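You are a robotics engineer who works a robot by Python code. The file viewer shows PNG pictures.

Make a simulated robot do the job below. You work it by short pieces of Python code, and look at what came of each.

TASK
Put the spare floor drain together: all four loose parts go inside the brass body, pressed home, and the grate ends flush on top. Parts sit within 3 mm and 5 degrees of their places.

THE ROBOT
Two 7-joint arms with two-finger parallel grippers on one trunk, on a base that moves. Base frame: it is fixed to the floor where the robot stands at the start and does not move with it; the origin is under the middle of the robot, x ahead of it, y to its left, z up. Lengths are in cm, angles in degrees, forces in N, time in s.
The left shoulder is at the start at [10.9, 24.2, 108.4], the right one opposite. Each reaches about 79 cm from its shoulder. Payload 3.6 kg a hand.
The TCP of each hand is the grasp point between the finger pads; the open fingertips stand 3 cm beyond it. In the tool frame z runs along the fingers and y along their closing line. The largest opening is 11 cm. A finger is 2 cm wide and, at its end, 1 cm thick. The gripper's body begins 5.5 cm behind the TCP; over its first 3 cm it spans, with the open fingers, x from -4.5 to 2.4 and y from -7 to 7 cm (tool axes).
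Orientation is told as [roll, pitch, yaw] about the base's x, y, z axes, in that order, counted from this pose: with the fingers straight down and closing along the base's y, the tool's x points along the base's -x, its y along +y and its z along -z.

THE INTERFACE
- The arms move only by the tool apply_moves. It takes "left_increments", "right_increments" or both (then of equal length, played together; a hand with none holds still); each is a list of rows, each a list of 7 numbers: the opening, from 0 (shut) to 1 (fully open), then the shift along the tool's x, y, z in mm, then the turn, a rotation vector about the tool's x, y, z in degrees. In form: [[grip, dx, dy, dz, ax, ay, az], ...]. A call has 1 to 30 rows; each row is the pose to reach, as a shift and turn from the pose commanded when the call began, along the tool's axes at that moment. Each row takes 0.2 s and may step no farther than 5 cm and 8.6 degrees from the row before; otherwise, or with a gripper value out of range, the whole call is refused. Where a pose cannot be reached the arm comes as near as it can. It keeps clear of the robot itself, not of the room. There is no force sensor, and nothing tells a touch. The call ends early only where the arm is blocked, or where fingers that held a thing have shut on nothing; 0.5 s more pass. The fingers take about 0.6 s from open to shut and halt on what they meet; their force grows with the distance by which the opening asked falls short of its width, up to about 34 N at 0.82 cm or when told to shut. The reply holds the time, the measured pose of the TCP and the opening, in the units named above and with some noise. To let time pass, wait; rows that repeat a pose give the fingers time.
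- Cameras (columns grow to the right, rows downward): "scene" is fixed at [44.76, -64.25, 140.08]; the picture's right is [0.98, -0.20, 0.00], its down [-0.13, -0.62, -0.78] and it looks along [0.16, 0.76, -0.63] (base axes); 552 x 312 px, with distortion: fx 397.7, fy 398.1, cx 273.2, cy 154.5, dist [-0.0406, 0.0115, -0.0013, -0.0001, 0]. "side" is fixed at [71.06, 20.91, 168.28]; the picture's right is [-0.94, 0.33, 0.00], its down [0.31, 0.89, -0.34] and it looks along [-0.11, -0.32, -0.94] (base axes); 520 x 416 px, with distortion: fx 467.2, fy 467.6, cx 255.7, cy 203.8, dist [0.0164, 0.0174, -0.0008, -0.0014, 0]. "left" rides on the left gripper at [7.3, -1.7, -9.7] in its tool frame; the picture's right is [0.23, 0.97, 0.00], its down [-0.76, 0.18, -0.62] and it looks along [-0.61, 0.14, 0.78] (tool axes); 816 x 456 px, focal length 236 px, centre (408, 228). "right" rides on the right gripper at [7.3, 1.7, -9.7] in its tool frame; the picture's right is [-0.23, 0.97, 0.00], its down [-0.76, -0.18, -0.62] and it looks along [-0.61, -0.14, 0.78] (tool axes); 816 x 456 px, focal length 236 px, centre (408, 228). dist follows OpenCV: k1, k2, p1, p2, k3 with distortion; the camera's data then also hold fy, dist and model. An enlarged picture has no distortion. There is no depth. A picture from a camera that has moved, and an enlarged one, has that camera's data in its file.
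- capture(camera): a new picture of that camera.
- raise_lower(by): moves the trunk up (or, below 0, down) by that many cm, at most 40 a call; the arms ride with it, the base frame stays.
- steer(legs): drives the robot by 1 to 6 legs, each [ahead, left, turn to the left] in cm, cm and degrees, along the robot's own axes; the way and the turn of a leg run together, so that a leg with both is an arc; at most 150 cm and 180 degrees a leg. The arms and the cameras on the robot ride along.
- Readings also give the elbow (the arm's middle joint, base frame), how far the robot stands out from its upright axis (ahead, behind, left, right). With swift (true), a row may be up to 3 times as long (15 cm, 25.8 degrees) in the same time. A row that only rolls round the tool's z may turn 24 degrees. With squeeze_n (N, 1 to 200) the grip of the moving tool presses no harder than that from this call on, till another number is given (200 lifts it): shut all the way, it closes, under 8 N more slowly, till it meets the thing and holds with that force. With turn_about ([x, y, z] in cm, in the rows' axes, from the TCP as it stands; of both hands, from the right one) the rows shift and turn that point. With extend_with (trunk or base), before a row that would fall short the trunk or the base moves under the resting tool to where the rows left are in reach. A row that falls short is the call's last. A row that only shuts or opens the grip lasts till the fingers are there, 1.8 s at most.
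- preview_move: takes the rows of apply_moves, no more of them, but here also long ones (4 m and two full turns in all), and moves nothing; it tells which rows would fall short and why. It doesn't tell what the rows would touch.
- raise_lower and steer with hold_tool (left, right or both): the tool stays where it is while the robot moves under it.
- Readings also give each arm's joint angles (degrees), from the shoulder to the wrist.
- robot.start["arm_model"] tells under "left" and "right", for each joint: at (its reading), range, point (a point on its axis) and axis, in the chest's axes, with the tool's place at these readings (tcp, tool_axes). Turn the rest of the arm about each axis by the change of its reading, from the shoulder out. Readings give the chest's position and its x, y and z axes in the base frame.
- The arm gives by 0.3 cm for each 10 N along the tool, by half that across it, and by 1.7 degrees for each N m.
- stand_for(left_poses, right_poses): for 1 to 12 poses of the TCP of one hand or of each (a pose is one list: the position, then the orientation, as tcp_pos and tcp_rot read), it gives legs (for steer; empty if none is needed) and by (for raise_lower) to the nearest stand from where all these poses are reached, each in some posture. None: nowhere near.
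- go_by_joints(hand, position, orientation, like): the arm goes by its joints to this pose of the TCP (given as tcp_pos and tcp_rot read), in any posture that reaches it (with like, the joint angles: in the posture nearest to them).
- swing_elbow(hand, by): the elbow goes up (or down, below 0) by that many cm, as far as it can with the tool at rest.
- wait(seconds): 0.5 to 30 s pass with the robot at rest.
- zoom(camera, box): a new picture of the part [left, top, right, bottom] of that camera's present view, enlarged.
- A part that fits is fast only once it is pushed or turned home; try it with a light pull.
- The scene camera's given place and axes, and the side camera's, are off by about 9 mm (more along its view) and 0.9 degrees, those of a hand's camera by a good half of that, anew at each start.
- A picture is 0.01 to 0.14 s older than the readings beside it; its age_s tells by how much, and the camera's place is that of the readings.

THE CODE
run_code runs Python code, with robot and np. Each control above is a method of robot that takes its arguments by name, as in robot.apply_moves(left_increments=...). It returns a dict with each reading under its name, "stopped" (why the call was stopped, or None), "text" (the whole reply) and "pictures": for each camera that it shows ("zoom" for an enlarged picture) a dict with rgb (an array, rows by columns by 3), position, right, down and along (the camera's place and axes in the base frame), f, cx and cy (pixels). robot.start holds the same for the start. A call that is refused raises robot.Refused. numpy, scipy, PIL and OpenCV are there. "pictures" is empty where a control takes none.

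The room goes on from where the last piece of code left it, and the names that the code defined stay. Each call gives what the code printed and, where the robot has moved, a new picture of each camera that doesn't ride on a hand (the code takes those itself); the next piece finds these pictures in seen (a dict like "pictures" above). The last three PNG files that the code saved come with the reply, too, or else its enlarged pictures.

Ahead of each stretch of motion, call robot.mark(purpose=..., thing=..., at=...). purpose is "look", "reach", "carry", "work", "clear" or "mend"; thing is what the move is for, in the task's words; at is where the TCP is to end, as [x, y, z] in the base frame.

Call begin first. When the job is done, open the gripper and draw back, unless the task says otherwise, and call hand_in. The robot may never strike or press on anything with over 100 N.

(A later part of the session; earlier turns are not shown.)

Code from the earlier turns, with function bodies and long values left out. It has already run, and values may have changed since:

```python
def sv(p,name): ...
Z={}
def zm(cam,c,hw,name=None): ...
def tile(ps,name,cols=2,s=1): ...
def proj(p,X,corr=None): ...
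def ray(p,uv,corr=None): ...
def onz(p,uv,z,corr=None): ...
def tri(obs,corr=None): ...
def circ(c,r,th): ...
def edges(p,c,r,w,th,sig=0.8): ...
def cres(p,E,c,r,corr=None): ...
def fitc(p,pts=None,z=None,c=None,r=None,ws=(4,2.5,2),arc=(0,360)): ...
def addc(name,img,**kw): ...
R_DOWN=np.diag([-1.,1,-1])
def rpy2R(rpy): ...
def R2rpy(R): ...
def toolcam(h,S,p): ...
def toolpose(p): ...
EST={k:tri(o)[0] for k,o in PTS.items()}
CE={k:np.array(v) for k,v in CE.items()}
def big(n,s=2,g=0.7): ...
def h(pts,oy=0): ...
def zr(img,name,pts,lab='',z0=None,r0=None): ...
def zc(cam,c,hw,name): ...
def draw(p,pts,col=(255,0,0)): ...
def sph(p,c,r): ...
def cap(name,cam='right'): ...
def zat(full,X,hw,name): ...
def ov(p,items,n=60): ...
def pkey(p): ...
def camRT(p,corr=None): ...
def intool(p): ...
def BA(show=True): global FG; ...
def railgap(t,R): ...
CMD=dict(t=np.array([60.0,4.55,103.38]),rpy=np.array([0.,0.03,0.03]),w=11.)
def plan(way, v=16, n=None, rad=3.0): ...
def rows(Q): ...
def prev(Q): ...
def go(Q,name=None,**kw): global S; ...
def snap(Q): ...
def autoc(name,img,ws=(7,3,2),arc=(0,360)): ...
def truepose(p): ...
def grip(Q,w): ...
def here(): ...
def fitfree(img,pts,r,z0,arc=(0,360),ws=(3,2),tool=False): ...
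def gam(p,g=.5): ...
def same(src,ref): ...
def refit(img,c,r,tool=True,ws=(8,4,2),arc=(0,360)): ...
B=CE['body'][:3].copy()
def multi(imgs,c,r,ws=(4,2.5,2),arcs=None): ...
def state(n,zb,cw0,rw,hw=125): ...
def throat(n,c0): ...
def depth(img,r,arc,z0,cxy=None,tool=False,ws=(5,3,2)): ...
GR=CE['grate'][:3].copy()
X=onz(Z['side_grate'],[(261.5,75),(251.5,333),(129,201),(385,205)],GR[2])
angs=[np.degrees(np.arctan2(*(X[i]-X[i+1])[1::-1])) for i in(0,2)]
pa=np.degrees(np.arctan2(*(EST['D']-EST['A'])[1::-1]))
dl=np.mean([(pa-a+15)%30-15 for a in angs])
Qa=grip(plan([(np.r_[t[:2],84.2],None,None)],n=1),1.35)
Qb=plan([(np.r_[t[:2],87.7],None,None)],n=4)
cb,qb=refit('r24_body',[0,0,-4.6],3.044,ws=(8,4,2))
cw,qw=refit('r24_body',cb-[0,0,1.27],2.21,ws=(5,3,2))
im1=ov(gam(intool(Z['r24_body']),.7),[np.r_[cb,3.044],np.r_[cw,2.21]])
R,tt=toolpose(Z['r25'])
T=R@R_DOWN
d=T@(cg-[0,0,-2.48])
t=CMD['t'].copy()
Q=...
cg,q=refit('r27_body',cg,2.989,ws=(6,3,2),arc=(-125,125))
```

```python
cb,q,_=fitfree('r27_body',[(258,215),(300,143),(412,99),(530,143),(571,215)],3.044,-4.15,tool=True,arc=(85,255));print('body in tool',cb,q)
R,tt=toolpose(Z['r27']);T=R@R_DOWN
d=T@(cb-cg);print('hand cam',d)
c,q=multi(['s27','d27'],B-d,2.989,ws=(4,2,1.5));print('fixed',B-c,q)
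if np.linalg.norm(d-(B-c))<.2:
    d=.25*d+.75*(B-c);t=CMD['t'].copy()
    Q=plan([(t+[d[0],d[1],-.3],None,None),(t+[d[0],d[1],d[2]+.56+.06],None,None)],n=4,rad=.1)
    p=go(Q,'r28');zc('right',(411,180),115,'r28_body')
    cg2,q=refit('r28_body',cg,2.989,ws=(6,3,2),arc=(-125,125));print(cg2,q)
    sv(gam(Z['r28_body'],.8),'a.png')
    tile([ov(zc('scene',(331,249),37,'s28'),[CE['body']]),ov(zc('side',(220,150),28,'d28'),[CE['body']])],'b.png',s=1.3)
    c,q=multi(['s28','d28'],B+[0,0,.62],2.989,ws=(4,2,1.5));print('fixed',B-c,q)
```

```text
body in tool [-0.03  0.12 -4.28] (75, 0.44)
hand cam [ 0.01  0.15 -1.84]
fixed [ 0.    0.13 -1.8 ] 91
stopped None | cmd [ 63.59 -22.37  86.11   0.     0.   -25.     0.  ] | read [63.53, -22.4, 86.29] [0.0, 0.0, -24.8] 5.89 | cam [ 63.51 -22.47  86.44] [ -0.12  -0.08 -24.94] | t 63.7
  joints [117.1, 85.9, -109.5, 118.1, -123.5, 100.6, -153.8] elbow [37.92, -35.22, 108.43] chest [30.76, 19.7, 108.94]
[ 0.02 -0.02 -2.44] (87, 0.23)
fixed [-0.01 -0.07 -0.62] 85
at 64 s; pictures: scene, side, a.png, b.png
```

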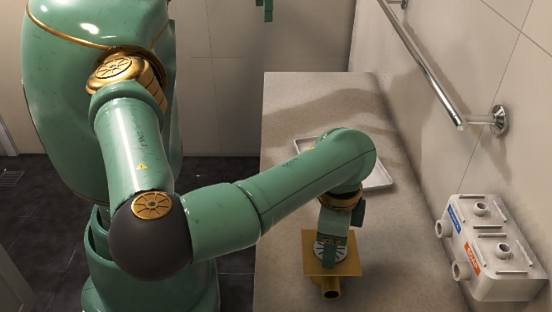

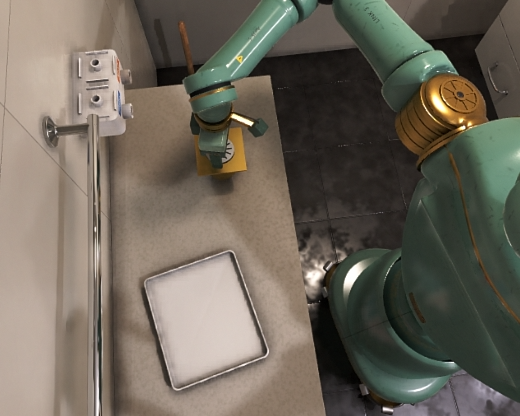

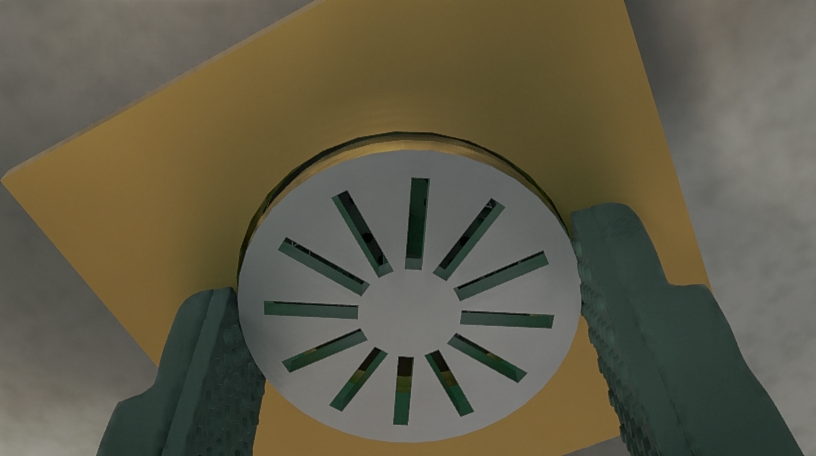

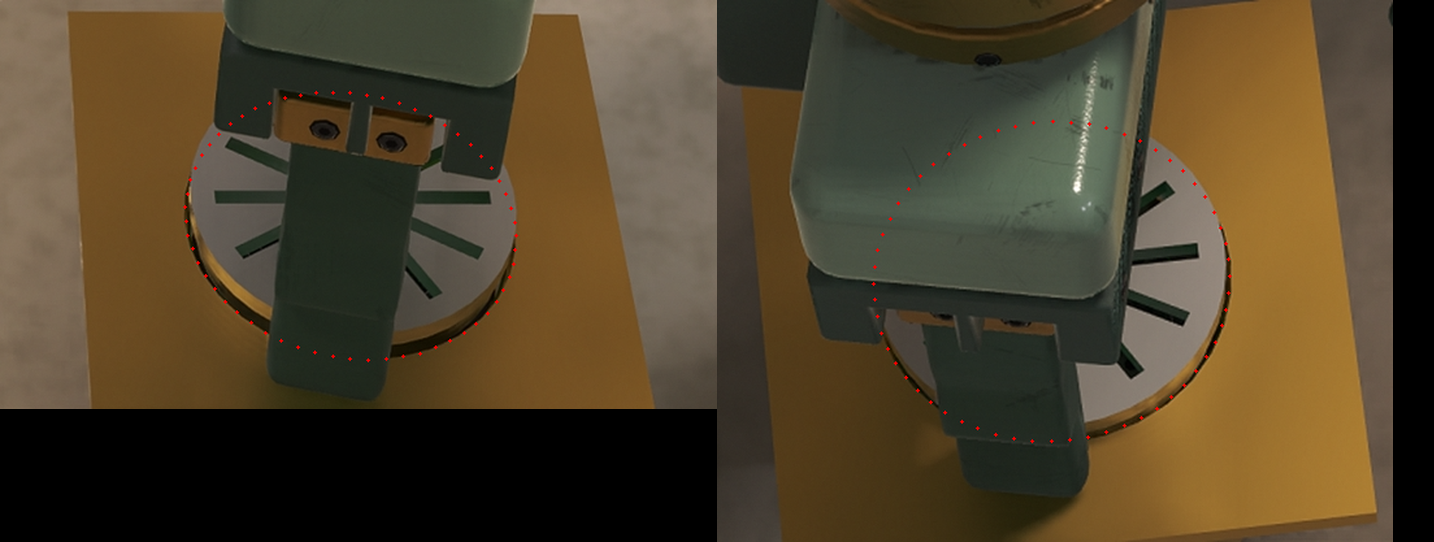

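```python
t=CMD['t'].copy()
Qa=grip(plan([(t+[-.01,-.055,-.03],None,None)],n=2),6.7)
CMD.update(t=Qa[-1,:3].copy(),w=6.7);Qb=plan([(CMD['t']+[0,0,1.2],None,None)],n=2);CMD.update(t=t,w=0)
p=go(np.vstack([Qa,Qb]),'r29');zc('right',(411,180),115,'r29_body')
sv(gam(Z['r29_body'],.8),'a.png')
tile([zc('scene',(331,250),37,'s29'),zc('side',(220,151),28,'d29')],'b.png',s=1.3)
c,q=multi(['s29','d29'],B+[0,0,.05],2.989,ws=(4,2,1.5));print('fixed',B-c,q)
```

```text
stopped None | cmd [ 63.58 -22.42  87.28   0.     0.   -25.     6.7 ] | read [63.56, -22.59, 87.29] [0.0, 0.0, -24.8] 6.71 | cam [ 63.52 -22.4   87.34] [  0.06  -0.07 -24.96] | t 65.4
  joints [118.0, 86.1, -108.3, 118.4, -123.7, 103.1, -155.0] elbow [37.77, -35.35, 108.59] chest [30.8, 19.69, 108.93]
fixed [-0.   -0.06  0.02] 115
at 65 s; pictures: scene, side, a.png, b.png
```

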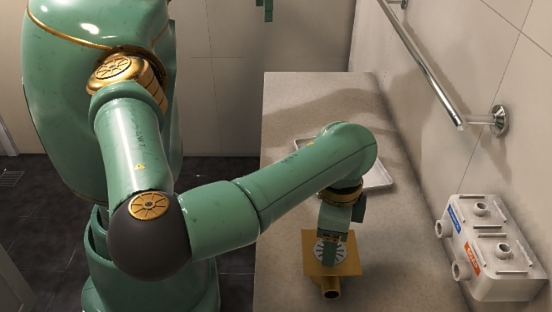

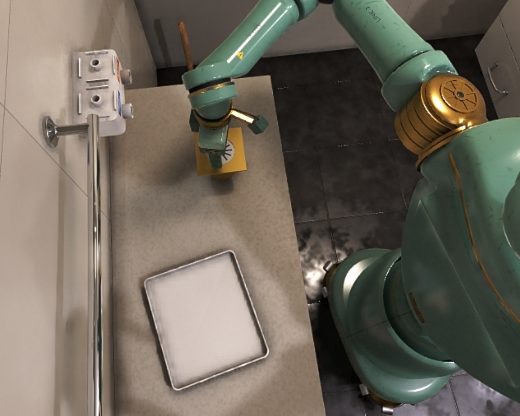

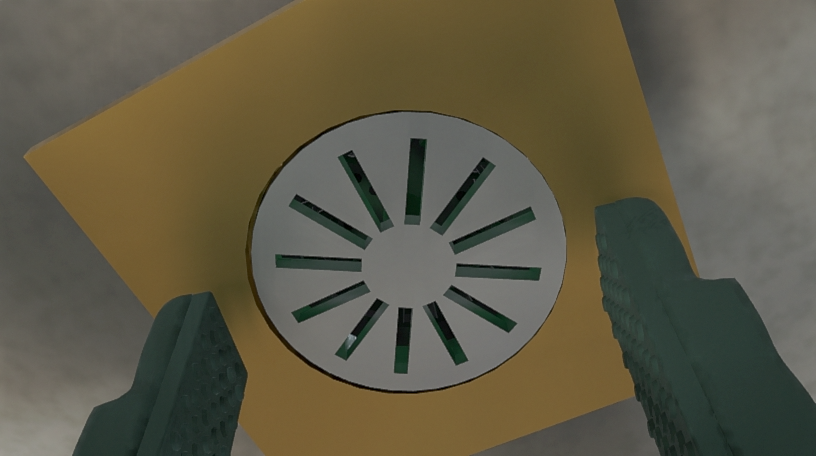

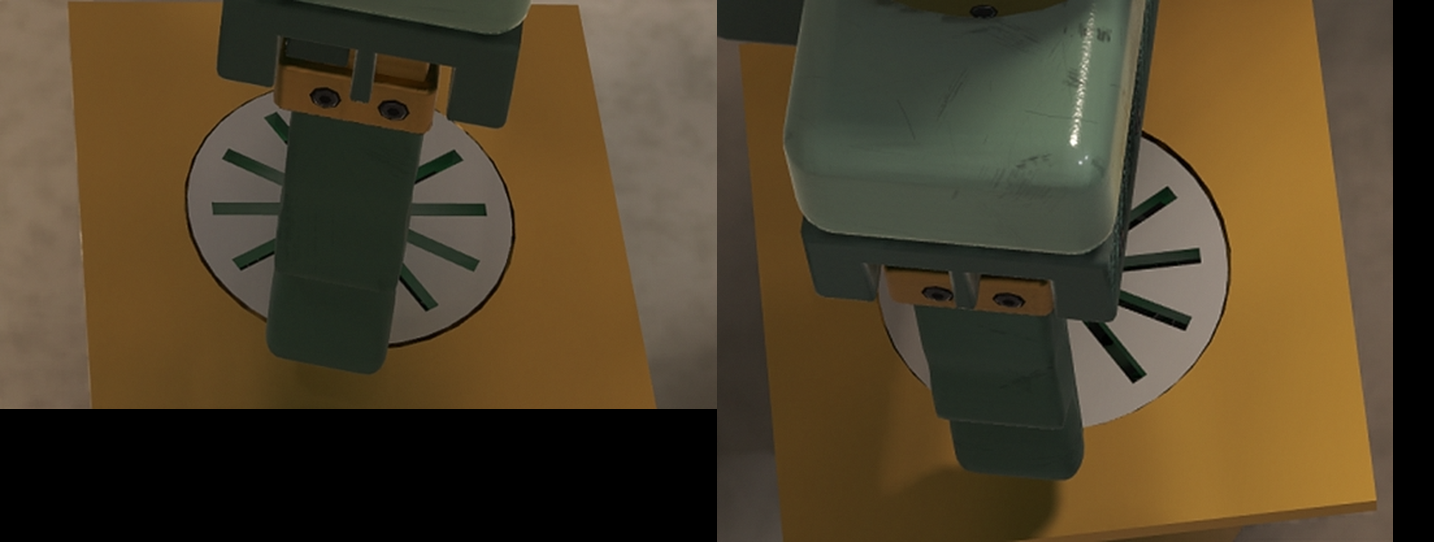

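```python
robot.mark(purpose='work',thing='press grate home',at=[B[0],B[1],86.3])
t=CMD['t'].copy()
Q=np.array([np.r_[t[:2],z,CMD['rpy'],w] for z,w in[(87.2,4.6),(86.9,2.6),(86.5,2.6),(86.1,2.6),(85.75,2.6),(85.5,2.6),(85.4,2.6)]])
p=go(Q,'r30');zc('right',(411,180),115,'r30_body')
robot.mark(purpose='clear',thing='assembled floor drain',at=[54,-12,101])
t=CMD['t'].copy()
Q=snap(plan([(t+[0,0,5],None,2.6),([54,-12,101],[0,0,-15],11)],rad=3,v=15))
p=go(Q,'r31',squeeze_n=200)
zc('scene',(331,251),40,'s31');zc('side',(220,151),34,'d31');zat('r31',B,75,'r31_body')
tile([Z['r30_body'],Z['r31_body']],'a.png',cols=1)
cor=np.array([EST[k] for k in'ABCD'])
tile([draw(Z['s31'],cor),draw(Z['d31'],cor)],'b.png',s=1.3)
c,q=multi(['s31','d31'],B+[0,.05,0],2.989,ws=(2,1.5));print('grate - mouth',c-B,q)
```

```text
stopped None | cmd [ 63.58 -22.42  85.4    0.     0.   -25.     2.6 ] | read [63.65, -22.52, 86.3] [0.1, -0.3, -24.9] 2.74 | cam [ 63.52 -22.42  86.29] [  0.13  -0.3  -24.92] | t 67.7
  joints [116.0, 85.9, -108.7, 117.9, -123.4, 100.1, -153.9] elbow [37.62, -35.33, 108.44] chest [30.68, 19.93, 108.95]
stopped None | cmd [ 54. -12. 101.   0.   0. -15.  11.] | read [53.95, -12.15, 101.17] [-0.2, -0.2, -15.0] 10.98 | cam [ 53.92 -11.95 101.1 ] [ -0.19  -0.2  -15.03] | t 70.1
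  joints [139.6, 83.2, -96.4, 141.7, -112.7, 131.4, -151.6] elbow [38.49, -35.09, 112.17] chest [30.71, 19.76, 108.93]
grate - mouth [ 0.01  0.06 -0.01] 179
at 70 s; pictures: scene, side, a.png, b.png
```

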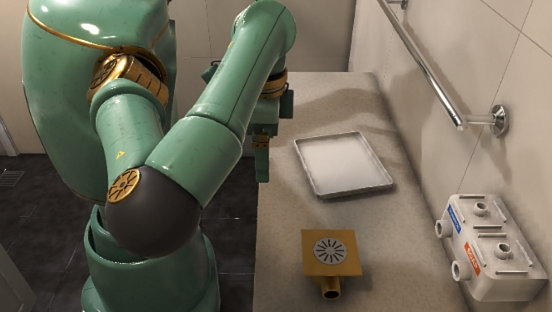

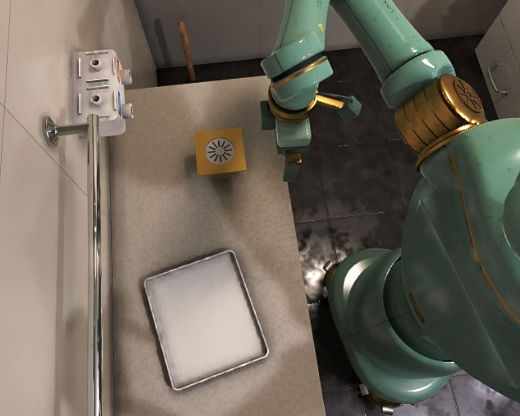

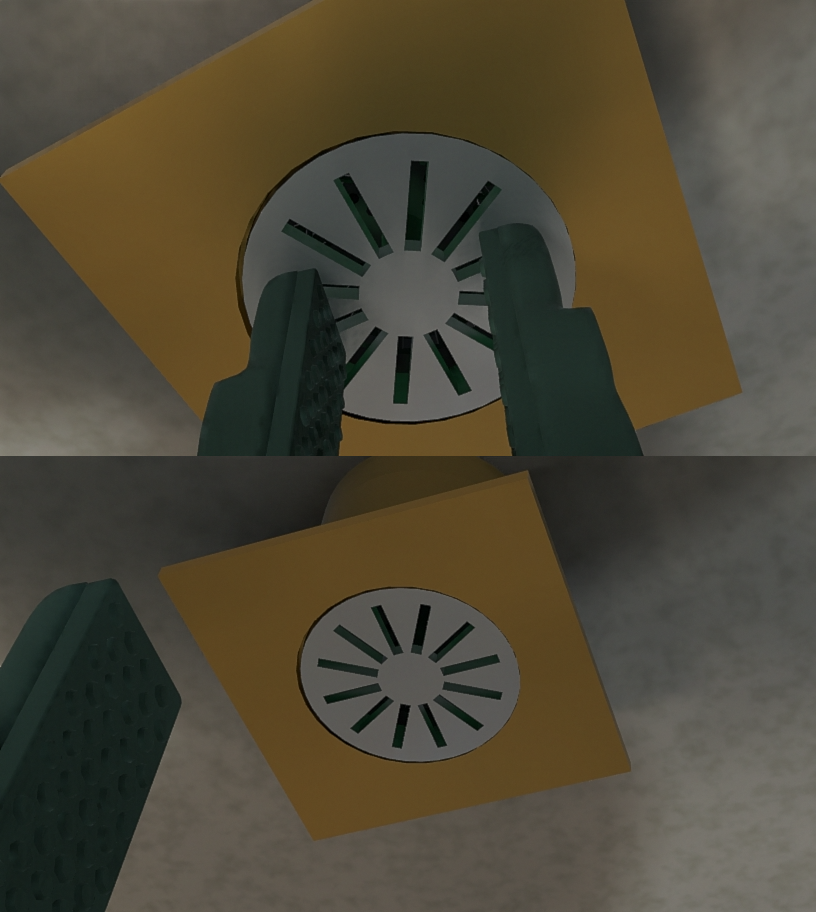

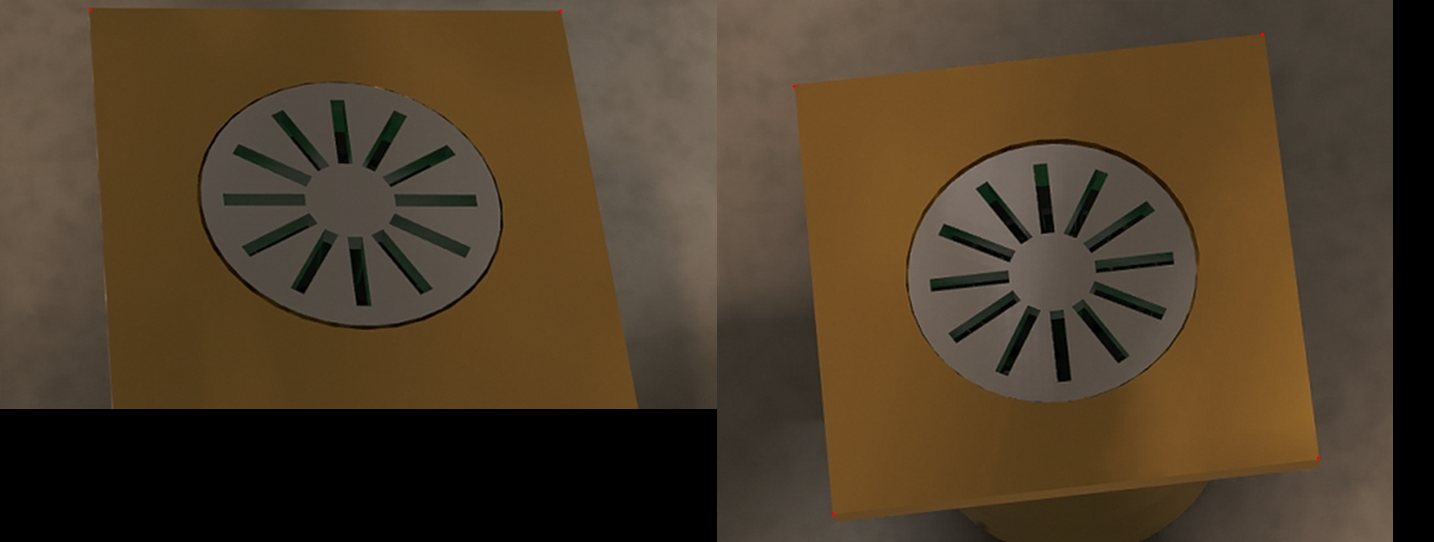

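Request:
hand_in()

```text
Handed in.
```

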